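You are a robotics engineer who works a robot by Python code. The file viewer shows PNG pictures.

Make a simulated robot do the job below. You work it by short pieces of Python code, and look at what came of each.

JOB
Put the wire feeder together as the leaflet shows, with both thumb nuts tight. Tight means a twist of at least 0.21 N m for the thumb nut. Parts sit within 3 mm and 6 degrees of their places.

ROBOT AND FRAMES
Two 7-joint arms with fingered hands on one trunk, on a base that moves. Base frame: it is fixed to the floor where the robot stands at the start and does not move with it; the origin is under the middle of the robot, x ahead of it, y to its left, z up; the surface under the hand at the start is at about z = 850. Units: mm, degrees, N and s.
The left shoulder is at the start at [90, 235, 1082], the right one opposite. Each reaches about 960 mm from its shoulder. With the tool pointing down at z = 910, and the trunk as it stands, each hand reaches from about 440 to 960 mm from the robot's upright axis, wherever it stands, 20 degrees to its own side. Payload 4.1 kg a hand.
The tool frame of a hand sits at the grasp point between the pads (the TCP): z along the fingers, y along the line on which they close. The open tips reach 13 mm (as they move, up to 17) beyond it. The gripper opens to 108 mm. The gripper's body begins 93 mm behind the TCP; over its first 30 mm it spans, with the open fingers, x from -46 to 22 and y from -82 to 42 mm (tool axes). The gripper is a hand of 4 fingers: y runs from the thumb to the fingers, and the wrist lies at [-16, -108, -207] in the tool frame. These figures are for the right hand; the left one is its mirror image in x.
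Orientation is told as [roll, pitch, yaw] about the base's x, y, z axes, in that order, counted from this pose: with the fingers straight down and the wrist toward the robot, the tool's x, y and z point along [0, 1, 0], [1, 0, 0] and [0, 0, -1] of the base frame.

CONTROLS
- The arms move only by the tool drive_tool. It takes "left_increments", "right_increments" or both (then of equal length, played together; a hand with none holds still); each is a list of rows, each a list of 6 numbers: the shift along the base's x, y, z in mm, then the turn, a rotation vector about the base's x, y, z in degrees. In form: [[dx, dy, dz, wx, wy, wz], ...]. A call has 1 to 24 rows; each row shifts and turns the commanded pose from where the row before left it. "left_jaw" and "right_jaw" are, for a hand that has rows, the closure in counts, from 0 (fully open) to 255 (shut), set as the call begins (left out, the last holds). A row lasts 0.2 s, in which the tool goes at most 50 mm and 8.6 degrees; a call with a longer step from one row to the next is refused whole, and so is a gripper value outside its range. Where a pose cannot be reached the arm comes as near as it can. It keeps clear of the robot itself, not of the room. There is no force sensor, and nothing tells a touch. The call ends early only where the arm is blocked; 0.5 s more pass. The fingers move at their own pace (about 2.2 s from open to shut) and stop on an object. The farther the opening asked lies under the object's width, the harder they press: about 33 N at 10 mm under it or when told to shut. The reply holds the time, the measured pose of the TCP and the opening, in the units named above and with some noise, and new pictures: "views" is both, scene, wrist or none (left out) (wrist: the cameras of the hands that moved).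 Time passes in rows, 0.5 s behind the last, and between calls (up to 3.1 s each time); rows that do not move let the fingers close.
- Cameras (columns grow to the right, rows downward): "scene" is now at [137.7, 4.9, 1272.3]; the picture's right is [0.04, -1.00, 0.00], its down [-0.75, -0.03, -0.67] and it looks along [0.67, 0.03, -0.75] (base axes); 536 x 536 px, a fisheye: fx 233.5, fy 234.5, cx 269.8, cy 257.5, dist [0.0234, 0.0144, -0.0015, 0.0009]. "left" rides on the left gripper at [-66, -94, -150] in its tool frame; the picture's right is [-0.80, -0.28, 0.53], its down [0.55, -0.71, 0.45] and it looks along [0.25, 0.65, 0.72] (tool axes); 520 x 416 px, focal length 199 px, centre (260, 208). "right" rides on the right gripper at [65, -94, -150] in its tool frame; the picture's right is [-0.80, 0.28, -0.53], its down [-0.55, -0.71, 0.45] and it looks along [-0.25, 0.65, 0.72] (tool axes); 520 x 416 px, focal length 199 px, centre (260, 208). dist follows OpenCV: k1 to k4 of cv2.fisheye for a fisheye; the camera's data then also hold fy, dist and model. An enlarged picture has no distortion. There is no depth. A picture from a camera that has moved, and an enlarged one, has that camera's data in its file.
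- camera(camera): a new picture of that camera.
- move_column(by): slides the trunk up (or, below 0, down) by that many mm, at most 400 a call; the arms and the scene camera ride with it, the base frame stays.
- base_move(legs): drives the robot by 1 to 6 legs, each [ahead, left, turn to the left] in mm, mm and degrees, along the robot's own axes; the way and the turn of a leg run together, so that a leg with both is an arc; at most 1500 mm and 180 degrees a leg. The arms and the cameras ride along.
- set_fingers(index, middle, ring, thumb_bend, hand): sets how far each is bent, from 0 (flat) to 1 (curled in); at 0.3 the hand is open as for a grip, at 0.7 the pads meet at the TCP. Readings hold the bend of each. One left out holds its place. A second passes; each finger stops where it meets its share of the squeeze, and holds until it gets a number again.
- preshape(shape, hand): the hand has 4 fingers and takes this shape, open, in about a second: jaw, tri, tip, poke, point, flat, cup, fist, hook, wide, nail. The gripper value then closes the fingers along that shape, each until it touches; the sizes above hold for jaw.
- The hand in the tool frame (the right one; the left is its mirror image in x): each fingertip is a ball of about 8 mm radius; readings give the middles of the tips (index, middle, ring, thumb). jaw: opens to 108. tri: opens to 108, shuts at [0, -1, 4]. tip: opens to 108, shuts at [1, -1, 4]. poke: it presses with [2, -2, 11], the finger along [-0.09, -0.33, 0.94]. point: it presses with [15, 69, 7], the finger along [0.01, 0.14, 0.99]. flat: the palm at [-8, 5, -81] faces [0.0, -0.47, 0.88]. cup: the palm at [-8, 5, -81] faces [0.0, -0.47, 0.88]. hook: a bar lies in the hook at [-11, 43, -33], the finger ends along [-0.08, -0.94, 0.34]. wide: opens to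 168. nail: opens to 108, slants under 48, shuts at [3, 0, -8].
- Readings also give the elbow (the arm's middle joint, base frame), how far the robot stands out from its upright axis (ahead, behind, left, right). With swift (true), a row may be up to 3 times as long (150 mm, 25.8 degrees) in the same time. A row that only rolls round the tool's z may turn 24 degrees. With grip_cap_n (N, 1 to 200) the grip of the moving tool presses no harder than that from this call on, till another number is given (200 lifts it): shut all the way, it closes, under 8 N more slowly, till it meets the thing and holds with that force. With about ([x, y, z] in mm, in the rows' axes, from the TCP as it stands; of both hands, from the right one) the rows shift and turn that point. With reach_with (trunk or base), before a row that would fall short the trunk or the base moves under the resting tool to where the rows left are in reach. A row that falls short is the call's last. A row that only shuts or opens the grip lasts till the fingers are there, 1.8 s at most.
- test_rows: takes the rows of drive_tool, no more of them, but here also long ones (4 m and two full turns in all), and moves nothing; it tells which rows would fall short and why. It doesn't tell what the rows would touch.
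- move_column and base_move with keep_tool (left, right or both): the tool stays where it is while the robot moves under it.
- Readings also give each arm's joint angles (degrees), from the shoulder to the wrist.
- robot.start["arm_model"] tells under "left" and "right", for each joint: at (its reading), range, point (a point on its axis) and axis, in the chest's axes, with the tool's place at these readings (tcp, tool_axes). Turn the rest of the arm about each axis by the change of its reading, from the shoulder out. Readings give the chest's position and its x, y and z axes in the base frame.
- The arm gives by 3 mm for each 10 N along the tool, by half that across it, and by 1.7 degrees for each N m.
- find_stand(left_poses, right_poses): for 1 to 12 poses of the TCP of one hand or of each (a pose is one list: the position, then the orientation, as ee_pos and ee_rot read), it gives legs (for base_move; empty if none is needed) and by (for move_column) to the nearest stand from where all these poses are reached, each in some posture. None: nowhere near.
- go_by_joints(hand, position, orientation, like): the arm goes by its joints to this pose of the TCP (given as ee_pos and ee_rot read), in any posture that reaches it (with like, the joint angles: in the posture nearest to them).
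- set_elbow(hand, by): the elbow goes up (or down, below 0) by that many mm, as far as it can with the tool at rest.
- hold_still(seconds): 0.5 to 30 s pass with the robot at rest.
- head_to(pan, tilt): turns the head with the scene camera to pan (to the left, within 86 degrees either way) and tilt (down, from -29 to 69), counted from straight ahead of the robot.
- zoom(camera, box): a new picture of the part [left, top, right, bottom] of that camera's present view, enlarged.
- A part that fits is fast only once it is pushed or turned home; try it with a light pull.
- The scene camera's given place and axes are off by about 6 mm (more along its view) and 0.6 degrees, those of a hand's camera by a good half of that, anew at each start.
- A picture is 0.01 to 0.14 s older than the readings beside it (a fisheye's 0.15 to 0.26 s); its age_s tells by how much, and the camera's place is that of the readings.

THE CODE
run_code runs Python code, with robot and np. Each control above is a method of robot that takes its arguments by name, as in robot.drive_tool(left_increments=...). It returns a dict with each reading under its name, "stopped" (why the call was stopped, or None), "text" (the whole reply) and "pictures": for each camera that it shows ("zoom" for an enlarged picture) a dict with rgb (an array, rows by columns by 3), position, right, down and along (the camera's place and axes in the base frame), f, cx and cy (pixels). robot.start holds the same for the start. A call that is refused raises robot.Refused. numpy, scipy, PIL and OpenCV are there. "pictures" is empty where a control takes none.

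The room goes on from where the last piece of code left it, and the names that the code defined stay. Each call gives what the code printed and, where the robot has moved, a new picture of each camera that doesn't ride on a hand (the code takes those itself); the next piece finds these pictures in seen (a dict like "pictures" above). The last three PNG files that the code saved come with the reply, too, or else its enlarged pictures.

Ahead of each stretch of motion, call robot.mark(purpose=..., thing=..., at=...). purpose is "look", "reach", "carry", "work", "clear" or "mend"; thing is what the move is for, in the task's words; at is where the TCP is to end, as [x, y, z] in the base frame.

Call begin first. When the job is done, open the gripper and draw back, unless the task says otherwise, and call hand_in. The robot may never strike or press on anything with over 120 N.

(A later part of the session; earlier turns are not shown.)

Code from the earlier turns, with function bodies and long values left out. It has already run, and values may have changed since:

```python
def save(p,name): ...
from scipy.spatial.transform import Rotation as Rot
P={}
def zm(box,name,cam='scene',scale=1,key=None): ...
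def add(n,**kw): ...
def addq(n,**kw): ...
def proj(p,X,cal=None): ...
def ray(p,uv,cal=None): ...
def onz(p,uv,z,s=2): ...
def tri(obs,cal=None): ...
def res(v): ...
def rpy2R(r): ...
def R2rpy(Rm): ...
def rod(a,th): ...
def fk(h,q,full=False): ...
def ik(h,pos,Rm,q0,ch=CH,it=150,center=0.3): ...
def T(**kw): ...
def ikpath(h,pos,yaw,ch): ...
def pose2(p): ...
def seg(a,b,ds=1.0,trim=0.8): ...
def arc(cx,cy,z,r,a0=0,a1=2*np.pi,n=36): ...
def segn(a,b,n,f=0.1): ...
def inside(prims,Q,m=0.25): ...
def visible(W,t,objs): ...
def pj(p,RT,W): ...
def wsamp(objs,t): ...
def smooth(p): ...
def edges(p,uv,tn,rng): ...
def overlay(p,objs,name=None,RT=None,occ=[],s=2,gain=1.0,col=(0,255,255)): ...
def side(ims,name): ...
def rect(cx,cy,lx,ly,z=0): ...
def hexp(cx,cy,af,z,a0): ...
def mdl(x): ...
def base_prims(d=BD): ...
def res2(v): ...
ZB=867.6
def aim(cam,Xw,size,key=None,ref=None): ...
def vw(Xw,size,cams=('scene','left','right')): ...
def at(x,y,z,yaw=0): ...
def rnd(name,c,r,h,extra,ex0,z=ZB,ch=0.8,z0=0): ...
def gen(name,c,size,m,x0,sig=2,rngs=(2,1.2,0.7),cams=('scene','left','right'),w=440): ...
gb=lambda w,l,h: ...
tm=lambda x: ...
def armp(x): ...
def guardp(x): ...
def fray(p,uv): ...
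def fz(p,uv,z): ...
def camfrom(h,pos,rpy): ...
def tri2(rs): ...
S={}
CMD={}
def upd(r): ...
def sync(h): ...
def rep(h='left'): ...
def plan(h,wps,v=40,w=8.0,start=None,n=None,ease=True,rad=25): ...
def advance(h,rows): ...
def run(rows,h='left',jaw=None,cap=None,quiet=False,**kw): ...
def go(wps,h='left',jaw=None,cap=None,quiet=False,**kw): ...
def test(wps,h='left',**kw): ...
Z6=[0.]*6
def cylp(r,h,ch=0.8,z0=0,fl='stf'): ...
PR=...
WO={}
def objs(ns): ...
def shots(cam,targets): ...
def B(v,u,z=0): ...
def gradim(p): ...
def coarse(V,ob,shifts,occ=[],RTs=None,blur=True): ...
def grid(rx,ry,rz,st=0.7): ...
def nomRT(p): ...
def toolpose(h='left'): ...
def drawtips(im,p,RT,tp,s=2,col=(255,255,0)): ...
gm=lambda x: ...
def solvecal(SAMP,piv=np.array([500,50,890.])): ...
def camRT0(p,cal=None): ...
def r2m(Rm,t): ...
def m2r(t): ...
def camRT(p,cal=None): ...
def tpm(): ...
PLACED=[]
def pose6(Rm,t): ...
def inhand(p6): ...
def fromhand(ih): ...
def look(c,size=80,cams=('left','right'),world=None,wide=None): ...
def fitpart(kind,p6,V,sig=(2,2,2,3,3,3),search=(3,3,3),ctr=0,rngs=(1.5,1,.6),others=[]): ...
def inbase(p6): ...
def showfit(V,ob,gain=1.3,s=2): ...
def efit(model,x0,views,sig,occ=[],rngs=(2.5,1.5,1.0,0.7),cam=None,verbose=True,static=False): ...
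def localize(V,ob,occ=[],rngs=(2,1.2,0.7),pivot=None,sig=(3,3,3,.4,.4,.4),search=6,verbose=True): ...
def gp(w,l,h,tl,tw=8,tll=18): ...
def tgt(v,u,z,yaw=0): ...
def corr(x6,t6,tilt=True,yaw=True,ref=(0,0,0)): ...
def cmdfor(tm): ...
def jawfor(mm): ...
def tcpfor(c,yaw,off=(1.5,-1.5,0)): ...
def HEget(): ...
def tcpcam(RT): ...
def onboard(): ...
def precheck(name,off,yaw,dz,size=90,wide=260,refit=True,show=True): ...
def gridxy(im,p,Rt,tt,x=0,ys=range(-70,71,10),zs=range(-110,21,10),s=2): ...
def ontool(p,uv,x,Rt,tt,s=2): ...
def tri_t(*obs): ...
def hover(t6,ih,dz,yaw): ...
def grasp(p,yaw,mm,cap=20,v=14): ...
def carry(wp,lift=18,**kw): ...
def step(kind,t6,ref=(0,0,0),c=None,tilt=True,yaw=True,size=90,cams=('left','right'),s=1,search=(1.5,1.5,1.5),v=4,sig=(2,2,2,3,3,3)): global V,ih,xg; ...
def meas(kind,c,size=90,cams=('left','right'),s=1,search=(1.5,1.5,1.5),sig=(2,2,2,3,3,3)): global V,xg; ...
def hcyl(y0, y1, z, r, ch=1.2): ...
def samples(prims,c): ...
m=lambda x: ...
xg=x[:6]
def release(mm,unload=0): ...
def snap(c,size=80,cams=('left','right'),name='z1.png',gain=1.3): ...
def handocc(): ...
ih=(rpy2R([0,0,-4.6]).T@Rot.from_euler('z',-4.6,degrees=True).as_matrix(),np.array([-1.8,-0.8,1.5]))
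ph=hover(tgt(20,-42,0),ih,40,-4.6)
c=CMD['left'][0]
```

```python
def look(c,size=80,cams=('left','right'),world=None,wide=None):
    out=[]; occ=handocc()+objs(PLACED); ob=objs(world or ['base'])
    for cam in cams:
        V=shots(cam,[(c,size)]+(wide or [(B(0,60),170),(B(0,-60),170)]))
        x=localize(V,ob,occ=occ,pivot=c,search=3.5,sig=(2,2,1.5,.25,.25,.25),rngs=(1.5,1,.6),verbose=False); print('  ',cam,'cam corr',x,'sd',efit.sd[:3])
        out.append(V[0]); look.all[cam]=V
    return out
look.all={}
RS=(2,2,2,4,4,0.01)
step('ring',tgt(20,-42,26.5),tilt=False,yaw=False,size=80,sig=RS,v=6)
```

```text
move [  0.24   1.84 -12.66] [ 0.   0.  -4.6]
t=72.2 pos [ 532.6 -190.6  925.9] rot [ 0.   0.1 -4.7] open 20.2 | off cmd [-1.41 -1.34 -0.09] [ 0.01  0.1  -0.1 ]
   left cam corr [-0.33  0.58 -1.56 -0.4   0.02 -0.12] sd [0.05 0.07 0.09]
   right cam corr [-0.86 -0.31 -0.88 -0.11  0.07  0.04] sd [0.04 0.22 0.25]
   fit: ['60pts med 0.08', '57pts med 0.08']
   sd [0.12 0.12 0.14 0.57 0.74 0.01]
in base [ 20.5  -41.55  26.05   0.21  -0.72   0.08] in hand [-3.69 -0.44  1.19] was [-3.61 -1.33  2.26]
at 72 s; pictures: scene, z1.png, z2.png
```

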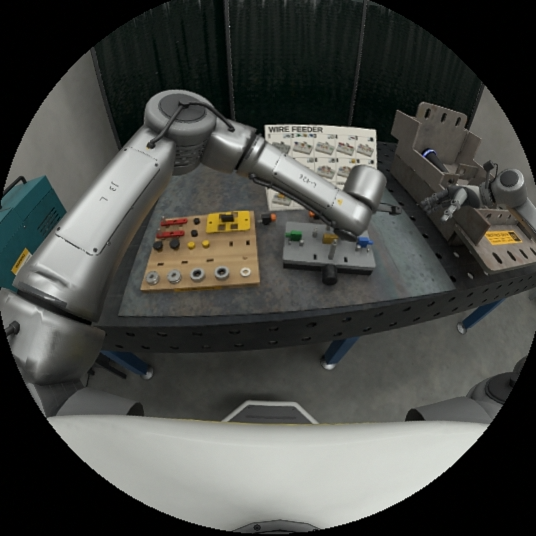

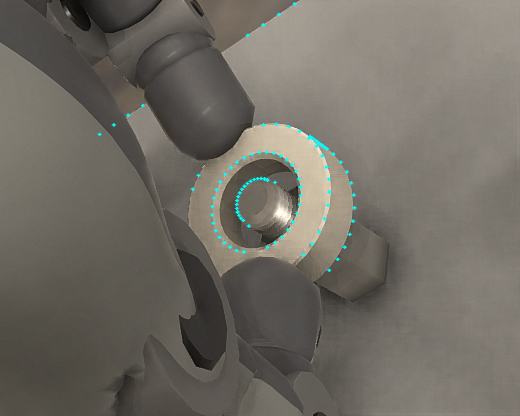

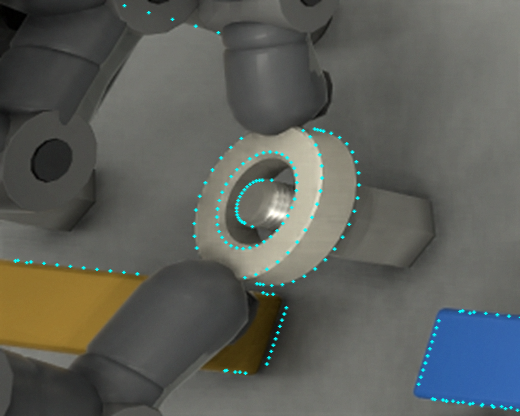

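```python
ih=inhand(xg); p,e=corr(xg,tgt(20,-42,25.5),tilt=False,yaw=False)
run(plan('left',[(p,e)])+[[0,0,-2,0,0,0],[0,0,-3,0,0,0],[0,0,-4,0,0,0]])
meas('ring',B(20,-42,20),size=80,search=(1.5,1.5,4),sig=RS)
```

```text
t=73.4 pos [ 532.9 -191.4  916.7] rot [ 0.   0.1 -4.8] open 20.2 | off cmd [-0.57 -1.73  0.26] [ 0.01  0.1  -0.2 ]
   left cam corr [ 0.13  1.16  0.27 -0.36  0.09 -0.04] sd [0.06 0.06 0.14]
   right cam corr [-0.81 -0.28 -0.95 -0.1   0.09  0.05] sd [0.04 0.25 0.29]
   fit: ['52pts med 0.06', '53pts med 0.08']
   sd [0.12 0.12 0.16 0.66 0.74 0.01]
in base [ 20.67 -41.89  15.76   0.87  -1.1   -0.02] in hand [-3.27 -0.64  2.29] was [-3.69 -0.44  1.19]
at 73 s; pictures: scene, z1.png, z2.png
```

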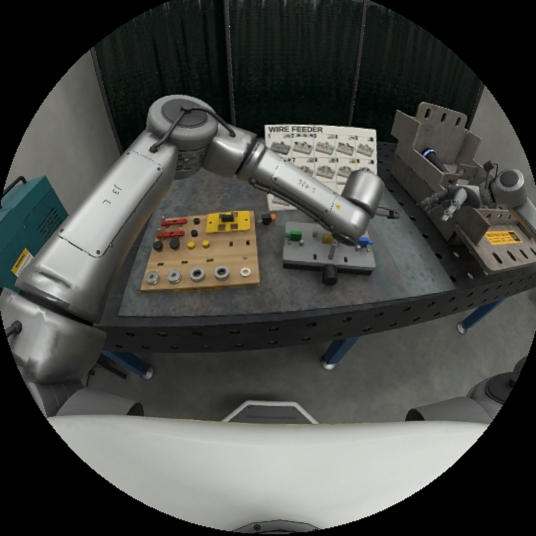

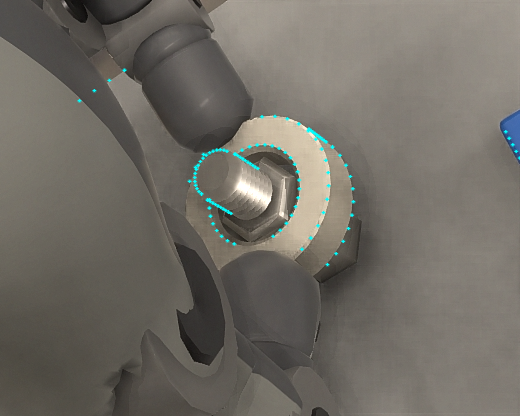

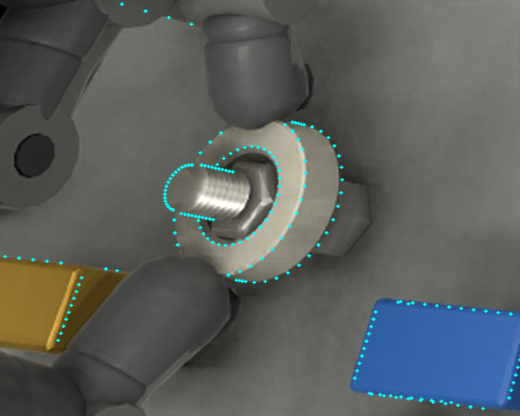

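```python
run([[-0.4,0,-5,0,0,0],[0,0,-6,0,0,0],[0,0,-4.3,0,0,0]])
ih=inhand(xg+[0,0,-15.3,0,0,0]); meas('ring',B(20,-42,6),size=80,search=(1,1,2),sig=RS)
robot.mark(purpose='clear',thing='spacer ring',at=[533,-191,985])
run([Z6],jaw=jawfor(37),cap=200,quiet=True); print(S['left_opening'])
WO['ringR']=('ring',tgt(20,-42,0)); PLACED.append('ringR')
OFF=np.array([-1.2,-1.5,1.2])
pb=cmdfor(tcpfor(WO['ring1'][1][:3]+[0,0,1.0],-20,(-1.0,-1.0,0))); print(pb)
robot.mark(purpose='reach',thing='spacer ring',at=pb.tolist())
c=CMD['left'][0]
wp=[(c+[0,0,92],-5),((490,-60,993),-12),(pb+[0,-10,100],-20),(pb+[0,0,18],-20)]
test(wp,v=42,w=8.3,rad=30)
```

```text
t=74.4 pos [ 531.1 -192.   901.8] rot [ 0.1  0.  -4.6] open 21.6 | off cmd [-1.97 -2.33  0.66] [ 0.1  -0.01  0.  ]
   left cam corr [-0.03  0.04 -0.65 -0.51  0.12 -0.05] sd [0.06 0.06 0.12]
   right cam corr [-0.83 -0.41 -0.89 -0.11  0.09  0.04] sd [0.04 0.29 0.3 ]
   fit: ['45pts med 0.09', '45pts med 0.08']
   sd [0.16 0.16 0.22 1.06 1.02 0.01]
in base [ 19.84 -41.25   2.19   7.17  -1.69  -0.02] in hand [-1.9   0.27  0.95] was [-2.56  1.09  2.68]
37.2
[422.71  80.27 870.15]
12 every row is in reach
left fingertips at the last pose, as now bent (base frame): [[446.0, 69.0, 897.0], [421.0, 89.0, 940.0], [422.0, 107.0, 949.0], [397.0, 89.0, 898.0]]
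at 76 s; pictures: scene, z1.png, z2.png
```

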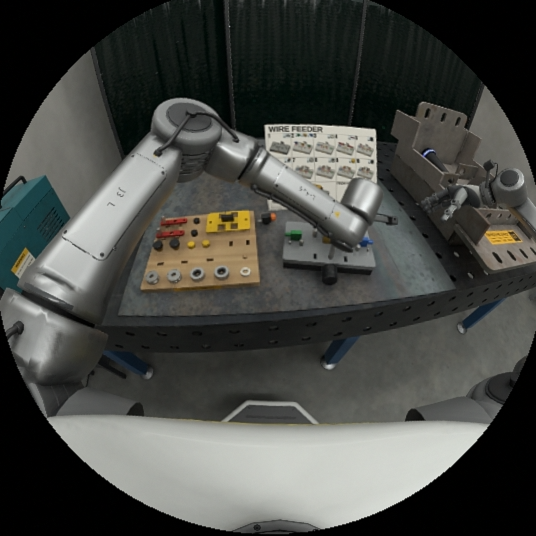

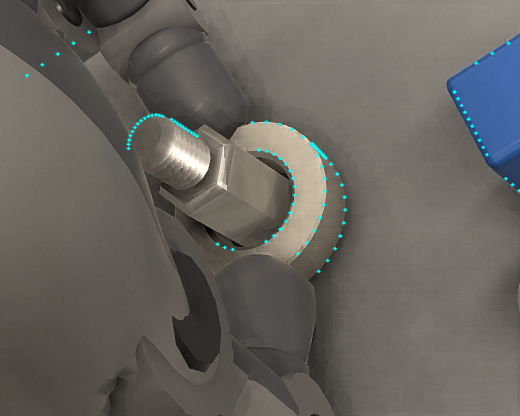

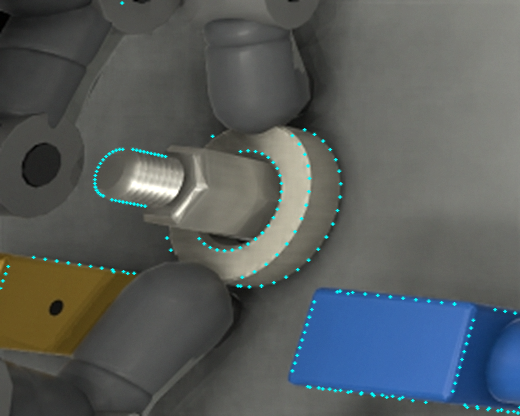

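```python
def check(name,cams=('left','right'),size=70,sig=RS,s=1,search=(1,1,2)):
    kind,p6=WO[name]; PLACED.remove(name)
    try:
        V=look(p6[:3]+[0,0,6],size,cams); x=fitpart(kind,p6,V,search=search,sig=sig); print(name,'in base',inbase(x))
        side([overlay(p,[(PR[kind],pose2(x))],occ=handocc()+objs(['base']+PLACED),s=s,gain=1.3) for p in V],'z1.png')
    finally: PLACED.append(name)
    return x
check('ringR',s=2);
```

```text
left cam corr [-0.62 -0.07  0.22 -0.54  0.1  -0.06] sd [0.06 0.06 0.11]
   right cam corr [-1.27  0.25 -0.81 -0.07  0.12 -0.01] sd [0.05 0.33 0.32]
   fit: ['76pts med 0.13', '63pts med 0.09']
   sd [0.11 0.13 0.16 0.81 0.72 0.01]
ringR in base [ 19.54 -42.02   0.83   0.91  -0.65  -0.  ]
at 76 s; pictures: none, as the robot has not moved
```

View /workdir/runs/start0/z1.png

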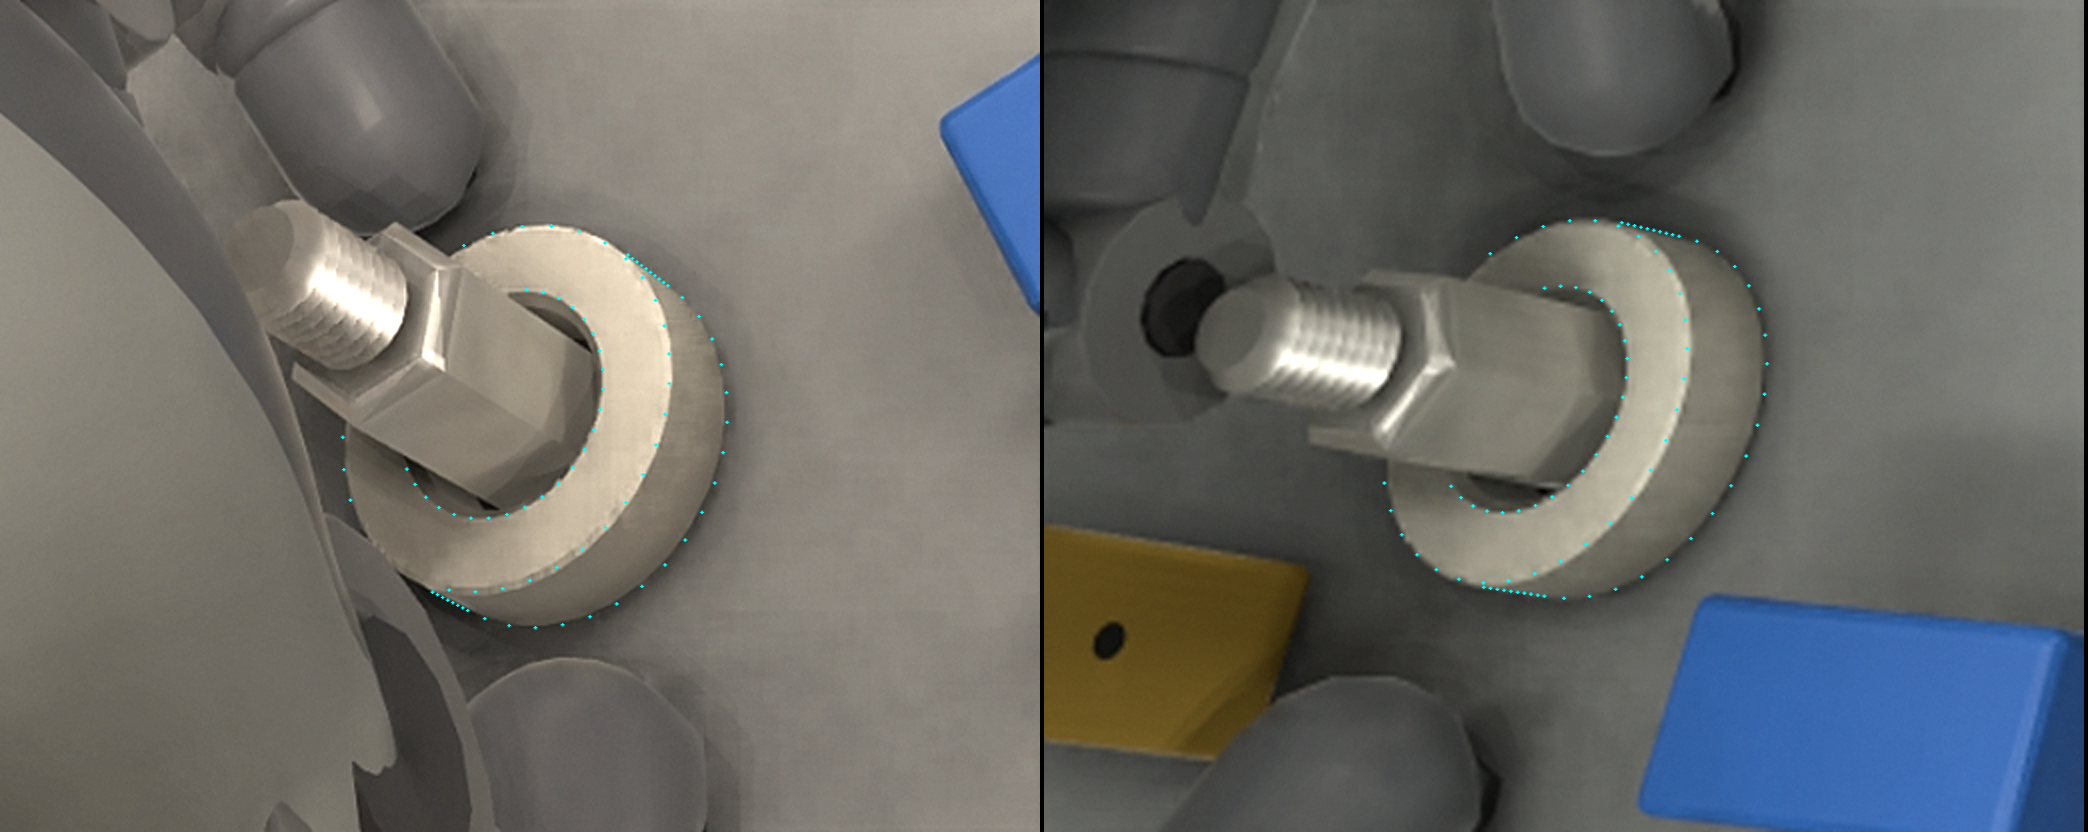

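```python
run(plan('left',wp,v=42,w=8.3,rad=30)+[Z6])
pb3=precheck('ring1',(-1.0,-1.0,0),-20,1.0); print(pb3-CMD['left'][0])
c=CMD['left'][0]; go([([pb3[0],pb3[1],(c[2]+pb3[2])/2],-20),(pb3,-20)],v=8,rad=4)
pb4=precheck('ring1',(-1.0,-1.0,0),-20,1.0); print(pb4-CMD['left'][0],S['left_fingertips'])
```

```text
t=78.8 pos [421.   78.7 888.5] rot [  0.1   0.  -19.9] open 36.4 | off cmd [-1.71 -1.57  0.35] [ 0.09 -0.03  0.1 ]
   fit: ['63pts med 0.05', '157pts med 0.19']
   corr [-0.19 -0.23 -1.61 -0.1  -0.1  -0.06] tcp by camera [423.51  78.02 886.58] [  0.07  -0.12 -19.65] by reading [424.32  78.47 885.75]
   fit: ['70pts med 0.09']
   part shift [ 0.07 -0.02  0.  ]
[  1.4    0.52 -17.32]
t=79.8 pos [422.9  79.9 873.5] rot [  0.1  -0.1 -19.8] open 36.6 | off cmd [-1.2  -0.9   2.67] [ 0.06 -0.13  0.2 ]
   fit: ['82pts med 0.08', '149pts med 0.14']
   corr [-0.26 -0.7  -0.75 -0.08  0.08 -0.09] tcp by camera [425.38  78.51 869.87] [ -0.04  -0.   -19.69] by reading [426.22  79.69 870.75]
   fit: ['90pts med 0.09']
   part shift [-0.01 -0.02  0.  ]
[-0.56  0.03 -1.46] [[-1.4, 27.0, -7.7], [9.2, -3.8, -50.7], [27.2, -8.1, -60.6], [0.9, -26.1, -8.2]]
at 80 s; pictures: scene, z1.png
```

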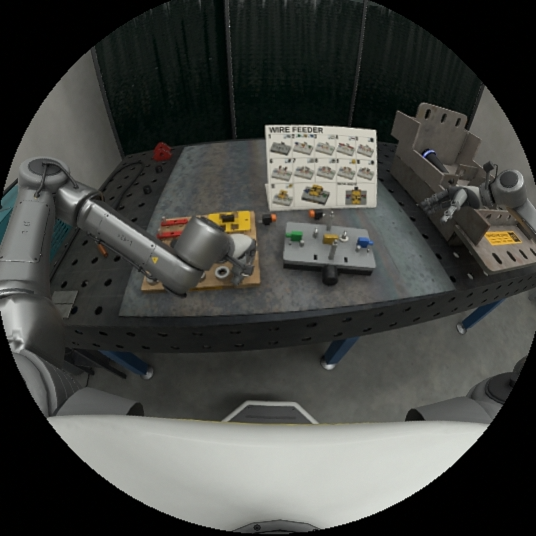

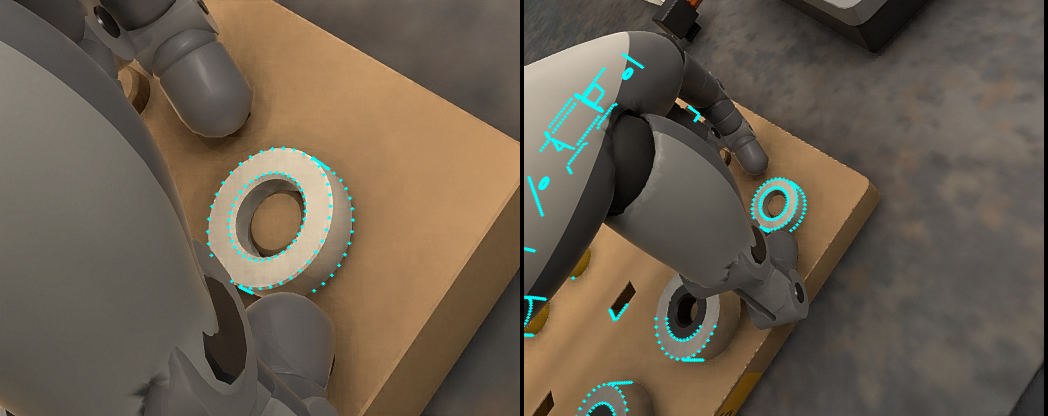

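```python
run([[-0.5,0,-1.2,0,0,0]]+[Z6]*5,jaw=255,cap=5); print(S['left_fingertips'])
snap(WO['ring1'][1][:3]+[0,0,6],name='z1.png',cams=('left',))
assert 18<S['left_opening']<25
robot.mark(purpose='carry',thing='spacer ring',at=B(20,42,2).tolist())
run([[0,0,8,0,0,0],[0,0,8,0,0,0]]); print(S['left_fingertips'])
snap(WO['ring1'][1][:3]+[0,0,20],name='z2.png')
```

```text
t=81.4 pos [422.2  80.2 872.3] rot [  0.   -0.1 -19.9] open 22.1 | off cmd [-1.4  -0.6   2.67] [-0.03 -0.09  0.1 ]
[[-1.9, 17.8, -7.4], [9.6, -3.7, -57.0], [27.3, -8.8, -65.0], [0.1, -18.9, -9.5]]
t=82.2 pos [422.3  79.7 887.4] rot [ -0.1   0.  -19.8] open 21.1 | off cmd [-1.3  -1.1   1.77] [-0.09  0.03  0.2 ]
[[-3.0, 18.3, -7.1], [8.9, -3.5, -60.8], [26.3, -6.2, -69.6], [-0.8, -17.6, -8.9]]
at 82 s; pictures: scene, z1.png, z2.png
```

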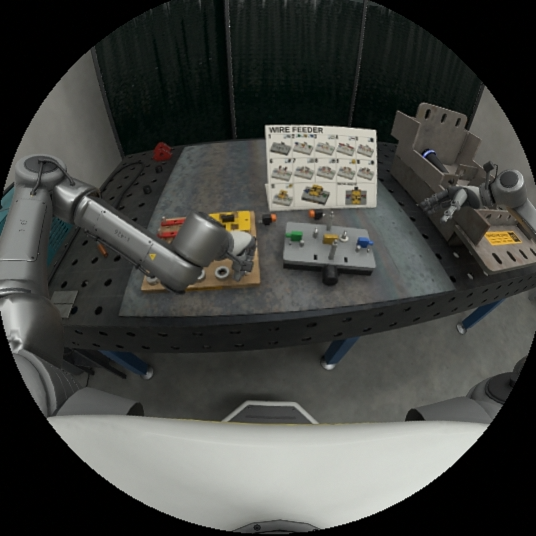

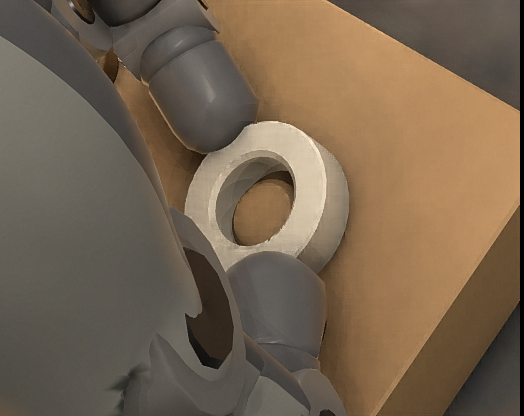

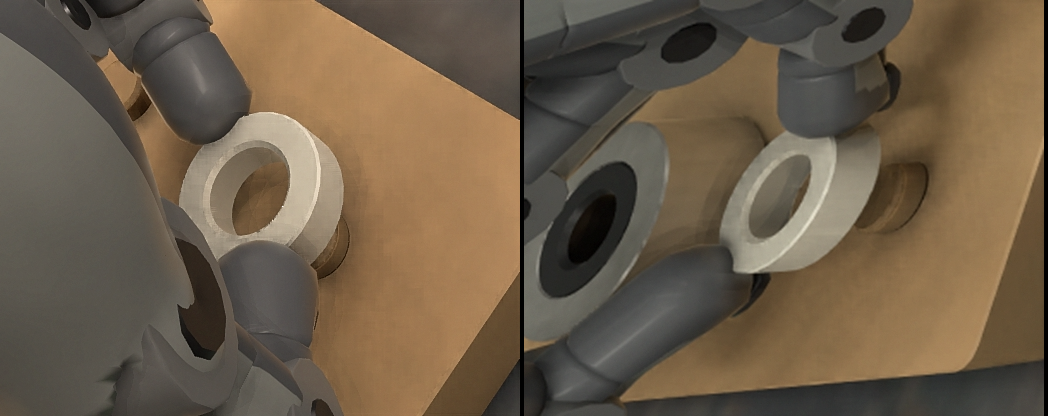

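```python
WO.pop('ring1'); ih=(rpy2R([0,0,-4.6]).T@Rot.from_euler('z',-4.6,degrees=True).as_matrix(),np.array([-3,-0.3,1.8]))
ph=hover(tgt(20,42,0),ih,39.5,-4.6); c=CMD['left'][0]
run(plan('left',[([c[0]+5,c[1]-5,960],-18),([ph[0]-10,ph[1]+30,968],-4.6),([ph[0],ph[1],962],-4.6),(ph,-4.6)],v=36,rad=35)+[Z6]); print(S['left_fingertips'])
meas('ring',B(20,42,38),size=80,s=1,search=(3,3,3),sig=RS)
b=inbase(xg); assert abs(b[0]-20)<4 and abs(b[1]-42)<4 and b[2]>35.5
ih=inhand(xg); p,e=corr(xg,tgt(20,42,26.5),tilt=False,yaw=False)
go([([p[0],p[1],CMD['left'][0][2]-3],e),(p,e)],v=5,rad=1)
meas('ring',B(20,42,30),size=80,sig=RS)
```

```text
t=84.8 pos [ 538.4 -108.8  939. ] rot [ 0.5  0.1 -4.7] open 21.4 | off cmd [-1.66 -2.35  0.36] [ 0.51  0.06 -0.1 ]
[[-1.7, 19.5, -8.3], [8.9, -3.5, -60.8], [26.3, -6.2, -69.6], [-0.8, -17.6, -8.9]]
   left cam corr [-1.3   0.75  0.79 -0.28  0.12 -0.03] sd [0.06 0.06 0.12]
   right cam corr [-0.22  0.17 -1.12 -0.08  0.11  0.06] sd [0.04 0.18 0.16]
   fit: ['48pts med 0.10', '39pts med 0.09']
   sd [0.15 0.14 0.19 0.88 0.86 0.01]
in base [20.31 42.3  39.03  2.44  2.19  0.07] in hand [-1.83  0.39  1.41] was [-3.  -0.3  1.8]
t=85.8 pos [ 538.2 -108.5  926.7] rot [ 0.2  0.1 -4.7] open 21.4 | off cmd [-1.53 -1.77  0.6 ] [ 0.21  0.08 -0.1 ]
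   left cam corr [ 0.28 -0.21 -0.73 -0.23  0.11 -0.04] sd [0.05 0.04 0.11]
   right cam corr [-0.26  0.02 -1.09 -0.08  0.09  0.05] sd [0.05 0.19 0.17]
   fit: ['55pts med 0.06', '55pts med 0.10']
   sd [0.13 0.12 0.13 0.53 0.84 0.01]
in base [20.55 42.91 25.34  1.06  1.82  0.06] in hand [-1.53  0.86  2.81] was [-1.83  0.39  1.41]
at 86 s; pictures: scene, z1.png, z2.png
```

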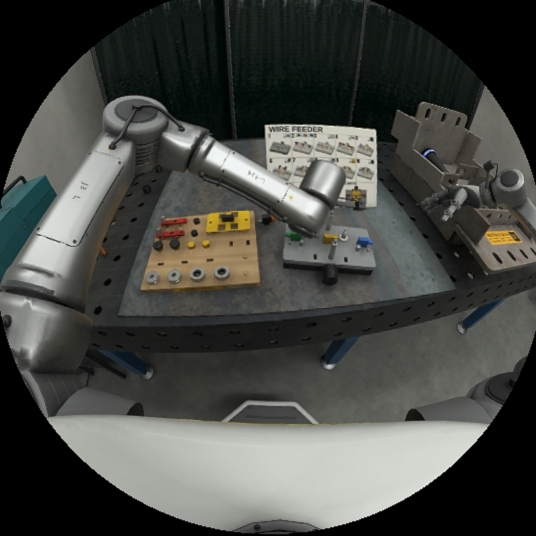

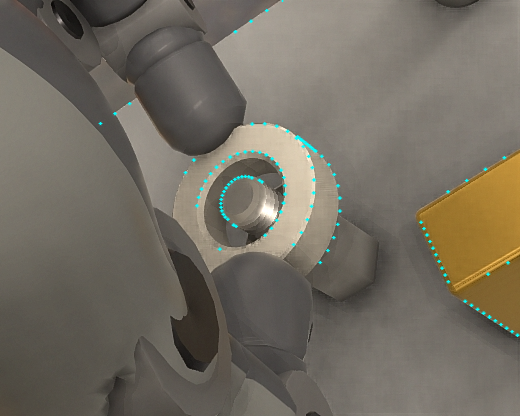

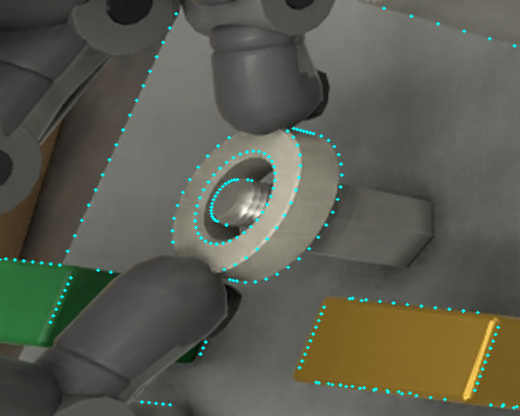

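```python
ih=inhand(xg); p,e=corr(xg,tgt(20,42,25.3),tilt=False,yaw=False)
run(plan('left',[(p,e)])+[[0,0,-2,0,0,0],[0,0,-3,0,0,0],[0,0,-5,0,0,0]])
meas('ring',B(20,42,20),size=80,search=(1.5,1.5,4),sig=RS)
b=inbase(xg); assert b[2]<18 and max(abs(b[3]),abs(b[4]))<5
ih=inhand(xg); p,e=corr(xg,tgt(20,42,0.8),tilt=False,yaw=False); go([(p,e)],v=6)
meas('ring',B(20,42,6),size=80,search=(1,1,2),sig=RS)
```

```text
t=86.9 pos [ 538.9 -109.4  917.2] rot [ 0.2  0.1 -4.7] open 21.4 | off cmd [-0.21 -1.81  1.14] [ 0.21  0.08 -0.1 ]
   left cam corr [ 0.02  0.   -0.44 -0.27  0.1   0.02] sd [0.05 0.04 0.1 ]
   right cam corr [-0.33  0.01 -1.15 -0.06  0.14  0.06] sd [0.06 0.2  0.18]
   fit: ['51pts med 0.07', '42pts med 0.19']
   sd [0.17 0.13 0.18 0.87 0.96 0.01]
in base [20.11 42.22 16.27  3.89  1.57  0.06] in hand [-1.39 -0.35  2.38] was [-1.53  0.86  2.81]
t=88.0 pos [ 538.6 -107.9  902.6] rot [ 0.2  0.1 -4.7] open 21.5 | off cmd [-0.38 -0.11  2.01] [ 0.21  0.08 -0.1 ]
   left cam corr [ 0.37 -0.96 -0.21 -0.41  0.04  0.08] sd [0.05 0.03 0.09]
   right cam corr [-0.32 -0.02 -1.18 -0.06  0.16  0.06] sd [0.06 0.2  0.16]
   fit: ['49pts med 0.09', '38pts med 0.08']
   sd [0.16 0.14 0.21 1.04 0.95 0.01]
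in base [19.53 42.18  1.78  5.02  0.08  0.06] in hand [-2.91 -0.51  2.27] was [-1.39 -0.35  2.38]
at 88 s; pictures: scene, z1.png, z2.png
```

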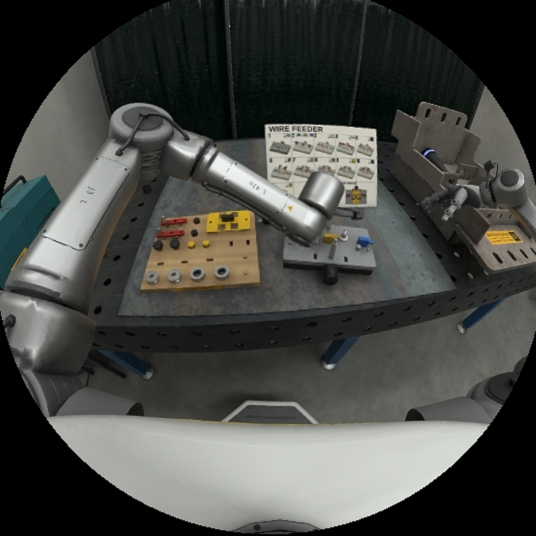

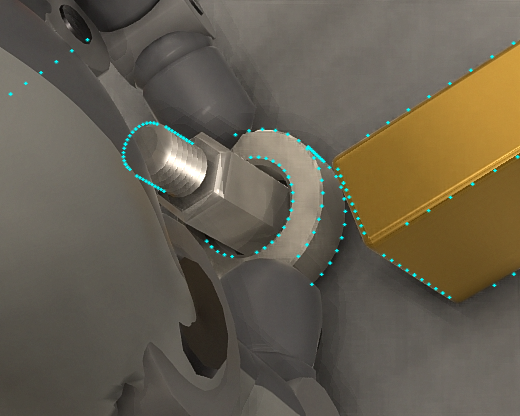

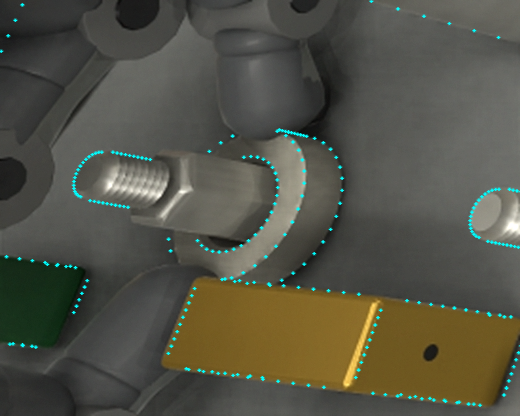

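```python
robot.mark(purpose='clear',thing='spacer ring',at=[539,-108,985])
run([Z6],jaw=jawfor(35),cap=200,quiet=True); print(S['left_opening'])
WO['ringL']=('ring',tgt(20,42,0)); PLACED.append('ringL'); check('ringL')
Ra,ta=pose2(WO['armN'][1])
for uv,z in [((466,378),876.4),((520,375),876.4),((473,396),ZB),((524,393),ZB),((649,366),876.4),((702,362),876.4)]:
    p=P['s_p1']; Rm,t=p['RT']; d=Rm@np.array([(uv[0]/2-p['cx'])/p['f'],(uv[1]/2-p['cy'])/p['f'],1]); print(Ra.T@(t+d*(z-t[2])/d[2]-ta))
c=CMD['left'][0]
Ra,ta=pose2(WO['armF'][1]); gF=ta+Ra@[0,11,0]
pb=cmdfor(tcpfor(gF+[0,0,11.5],7.65,(-0.5,-1,0))); print(pb)
go([(c+[0,0,75],-4.6),(c+[15,70,90],-2)],v=40,rad=40)
r=upd(robot.preshape(shape='tip',hand='left')); print(S['left_fingertips'],S['left_opening'])
wp=[(pb+[0,-20,80],7.65),(pb+[0,0,30],7.65)]
test(wp,v=42,w=8.3,rad=30)
```

```text
33.7
   left cam corr [ 0.39 -1.   -0.24 -0.4   0.04  0.07] sd [0.05 0.04 0.1 ]
   right cam corr [-0.29  0.09 -1.16 -0.06  0.16  0.05] sd [0.06 0.2  0.16]
   fit: ['72pts med 0.08', '40pts med 0.09']
   sd [0.12 0.12 0.16 0.79 0.77 0.01]
ringL in base [19.61 41.8   0.54  0.84 -0.58  0.  ]
[-11.45  36.18  -0.05]
[-11.63  21.97  -0.05]
[-9.02 38.81 -8.85]
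[-9.14 25.21 -8.85]
[-11.31 -11.96  -0.05]
[-11.05 -25.96  -0.05]
[616.83 351.4  889.13]
t=91.0 pos [553.6 -38.8 990.8] rot [ 0.  -0.2 -2.2] open 33.8 | off cmd [-0.38 -1.01  0.21] [-0.01 -0.2  -0.2 ]
[[-0.5, 60.8, 3.1], [9.0, -3.9, -50.8], [27.3, -8.4, -59.8], [6.6, -59.5, 1.6]] 100.1
12 every row is in reach
left fingertips at the last pose, as now bent (base frame): [[676.0, 358.0, 917.0], [610.0, 358.0, 971.0], [604.0, 376.0, 980.0], [555.0, 349.0, 918.0]]
at 92 s; pictures: scene, z1.png
```

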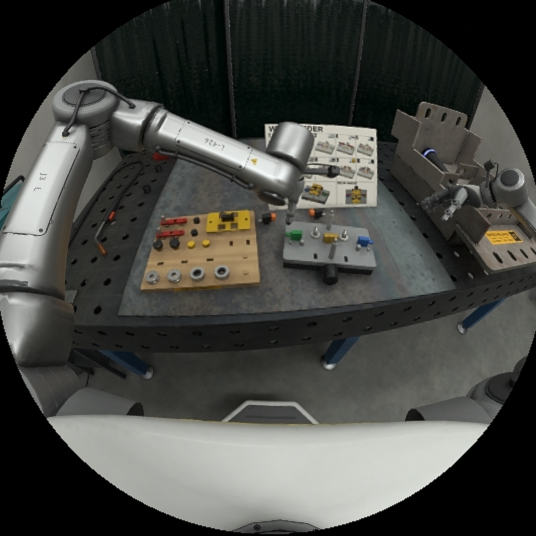

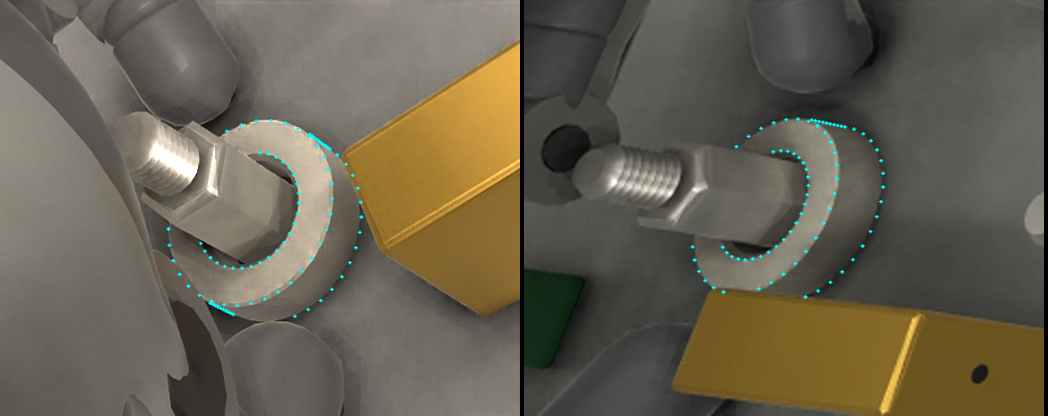

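```python
robot.mark(purpose='reach',thing='pressure arm',at=pb.tolist())
run(plan('left',wp,v=42,w=8.3,rad=30)+[Z6],jaw=jawfor(31)); print(S['left_fingertips'])
def precheck(name,off,yaw,dz,size=90,wide=260,refit=True,show=True,loc=(0,0,0)):
    p6=WO[name][1]; c=p6[:3]+pose2(p6)[0]@np.array(loc,float); V=shots('left',[(c+[0,0,12],size),(c,wide)]); occ=handocc()
    x=localize(V,objs(onboard()+(['base'] if c[1]<100 else [])),occ=occ,pivot=c,search=4,sig=(2,2,1.5,.25,.25,.25),rngs=(1.5,1,.6),verbose=False)
    Rt,tt=tcpcam(V[0]['RT']); print('   corr',x,'tcp by camera',tt,R2rpy(Rt),'by reading',tpm()[1])
    if refit:
        y=efit(lambda y:[(PR[WO[name][0]],pose2(p6+[y[0],y[1],0,0,0,y[2]]))],[0,0,0],V[:1],[1,1,1.5],occ=occ+objs(['board']),rngs=(1.2,.7)); print('   part shift',y); c=c+[y[0],y[1],0]
    if show: side([overlay(p,objs(onboard()),s=1,occ=occ,gain=1.2) for p in V],'z1.png')
    tt[2]=0.6*tt[2]+0.4*(tpm()[1][2]-0.3)
    precheck.V=V; precheck.tcp=(Rt,tt)
    return CMD['left'][0]+tcpfor(c+[0,0,dz],yaw,off)-tt
pb3=precheck('armF',(-0.5,-1,0),7.65,11.2,loc=(0,12,0),size=110); print(pb3-CMD['left'][0])
```

```text
t=94.9 pos [615.4 350.6 921.2] rot [0.3 0.  7.6] open 31.1 | off cmd [-1.43 -0.8   2.07] [ 0.3   0.04 -0.05]
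[[0.0, 22.6, 4.2], [9.0, -3.9, -50.8], [26.8, -7.7, -58.8], [0.8, -23.7, 2.8]]
   corr [ 0.92 -1.07 -0.46 -0.08 -0.05 -0.02] tcp by camera [617.61 349.67 918.72] [0.22 0.07 7.82] by reading [617.74 351.02 918.86]
   fit: ['100pts med 0.08']
   part shift [-0.01  0.04 -0.28]
[  0.22   1.72 -30.98]
at 95 s; pictures: scene, z1.png
```

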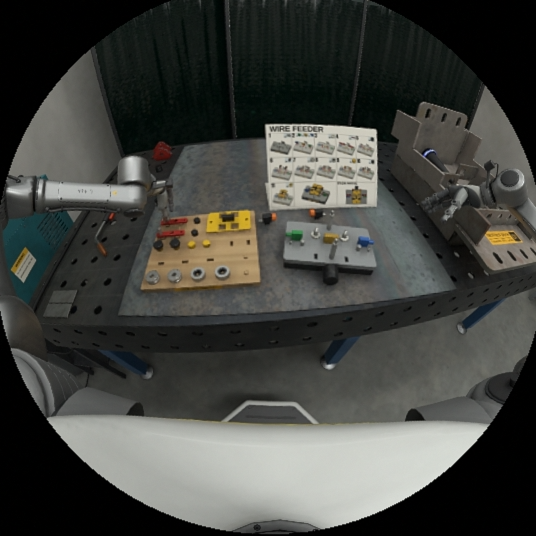

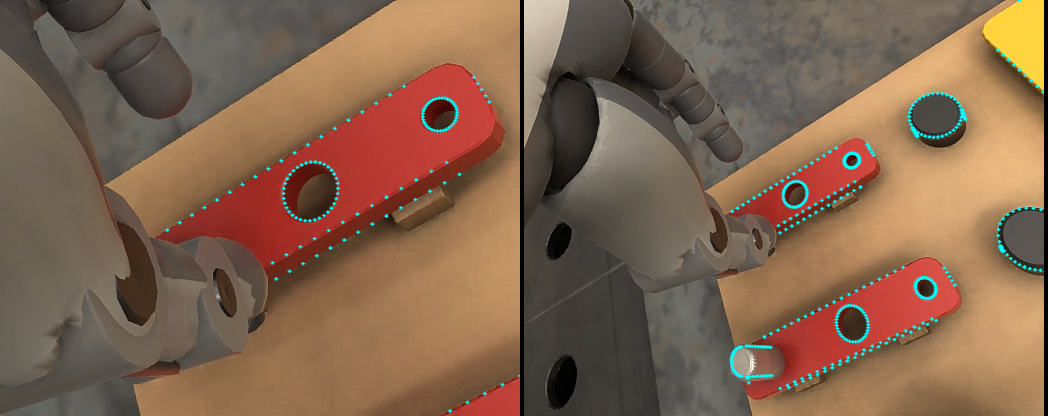

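```python
def down(p,yaw,mm=None,v=12):
    c=CMD['left'][0]; go([([p[0],p[1],(c[2]+p[2])/2],yaw),(p,yaw)],jaw=None if mm is None else jawfor(mm),v=v,rad=5)
down(pb3+[0,0,0.5],7.65)
pb4=precheck('armF',(0.2,-1,0),7.65,11.7,loc=(0,12,0),size=110,show=False); d=pb4-CMD['left'][0]; print(d)
run([[*map(float,np.clip(d,-1.5,1.5)),0,0,0]]+[Z6]*4,jaw=255,cap=12); print(S['left_fingertips'])
snap(gF+[0,-10,6],size=110,name='z1.png',cams=('left','scene'))
ih=inhand(WO['armF'][1]); print(ih[1])
assert 11<S['left_opening']<20
robot.mark(purpose='carry',thing='pressure arm',at=B(-20,-68,12).tolist())
run([[0,0,8,0,0,0],[0,0,10,0,0,0]]); print(S['left_fingertips'])
snap(gF+[0,-10,22],size=110,name='z2.png',cams=('left','scene'))
```

```text
t=96.0 pos [615.5 351.2 889.2] rot [0.3 0.  7.6] open 31.1 | off cmd [-1.56 -1.92  0.55] [ 0.3   0.04 -0.05]
   corr [ 0.45 -0.39  0.73 -0.13 -0.09 -0.01] tcp by camera [618.68 350.82 887.46] [0.18 0.01 7.8 ] by reading [617.84 351.66 886.86]
   fit: ['101pts med 0.07']
   part shift [ 0.14 -0.   -0.4 ]
[-0.6  -0.16  1.08]
t=97.5 pos [615.8 351.4 891.8] rot [0.3 0.  7.6] open 18.9 | off cmd [-0.66 -1.56  2.07] [ 0.3   0.04 -0.05]
[[-1.9, 15.9, 4.8], [9.0, -4.4, -56.2], [26.8, -8.0, -64.6], [0.7, -15.1, 3.2]]
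[-13.04  -1.4   12.89]
t=98.4 pos [614.6 351.5 907.6] rot [0.3 0.  7.6] open 18.7 | off cmd [-1.86 -1.46 -0.13] [ 0.3   0.04 -0.05]
[[-0.4, 16.0, 3.9], [9.1, -2.6, -62.8], [27.8, -5.2, -71.5], [0.7, -15.1, 3.2]]
at 98 s; pictures: scene, z1.png, z2.png
```

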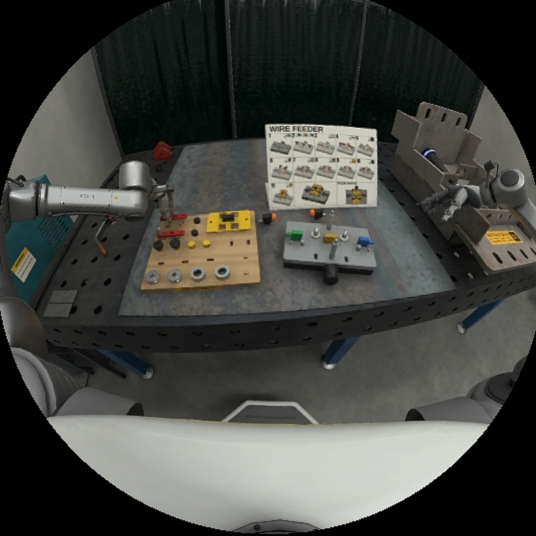

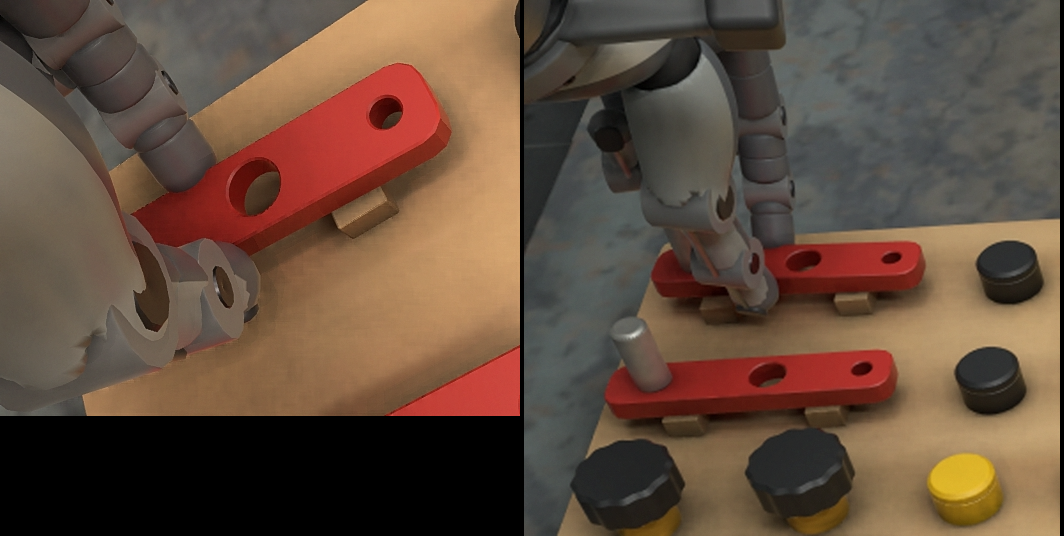

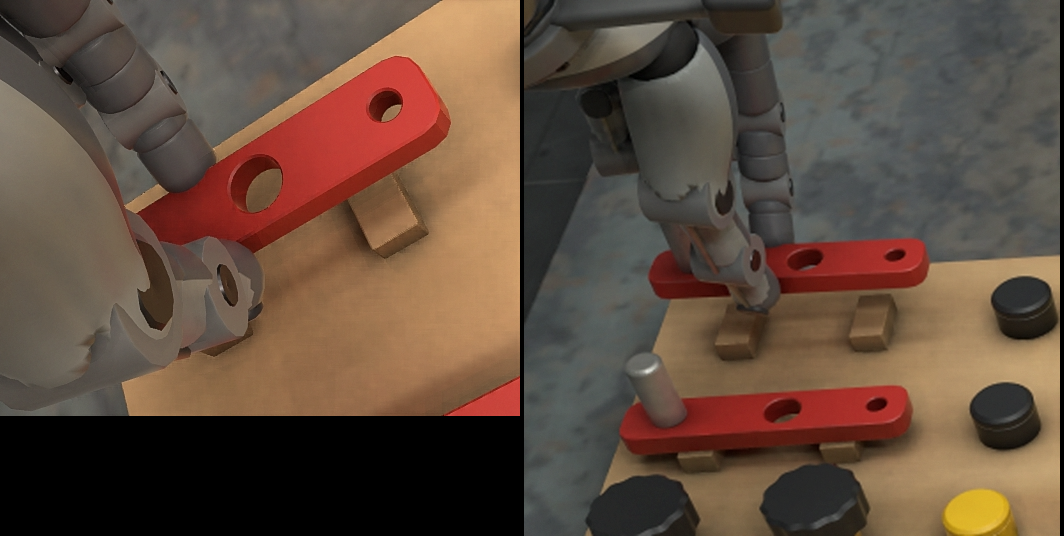

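```python
WO.pop('armF'); ih=(ih[0],np.array([-12.8,-1.2,12.3]))
PR['arm']=[('circ',0,0,8,6.4),('circ',0,-32,8,3.6),('cyl',0,38,5,8,33.4,'st',1),('obox',-9.75,9.75,-41.8,52,0,8)]+[('line',(s*9.75,-36,z),(s*9.75,46,z),24) for s in (1,-1) for z in (0.3,7.8)]+[('line',(-4,y,7.8),(4,y,7.8),5) for y in (-41.8,52)]
ph=hover(tgt(-20,-80,0),ih,33,-4.6); c=CMD['left'][0]
run(plan('left',[([c[0]-5,c[1]-15,975],7),([ph[0]+10,ph[1]+120,995],-4.6),([ph[0],ph[1],992],-4.6),(ph,-4.6)],v=40,rad=35)+[Z6]); print(S['left_fingertips'])
meas('arm',B(-20,-80,30),size=125,s=2,search=(3,3,3),sig=(2,2,2,4,4,4))
```

```text
t=102.7 pos [ 489.2 -215.4  943. ] rot [ 0.1  0.1 -4.8] open 18.8 | off cmd [-2.56 -0.39  0.21] [ 0.11  0.09 -0.2 ]
[[-0.4, 16.0, 3.9], [9.1, -2.6, -62.8], [26.3, -4.0, -71.6], [0.7, -15.1, 3.2]]
   left cam corr [ 0.19  0.4   0.47 -0.35  0.12 -0.01] sd [0.06 0.05 0.15]
   right cam corr [-0.28  0.16 -0.91 -0.06  0.07  0.03] sd [0.06 0.18 0.24]
   fit: ['88pts med 0.09', '87pts med 0.09']
   sd [0.08 0.09 0.11 0.23 0.53 0.13]
in base [-19.26 -79.74  32.65   0.56  -0.11  -0.4 ] in hand [-13.56   1.01  11.61] was [-12.8  -1.2  12.3]
at 103 s; pictures: scene, z1.png, z2.png
```

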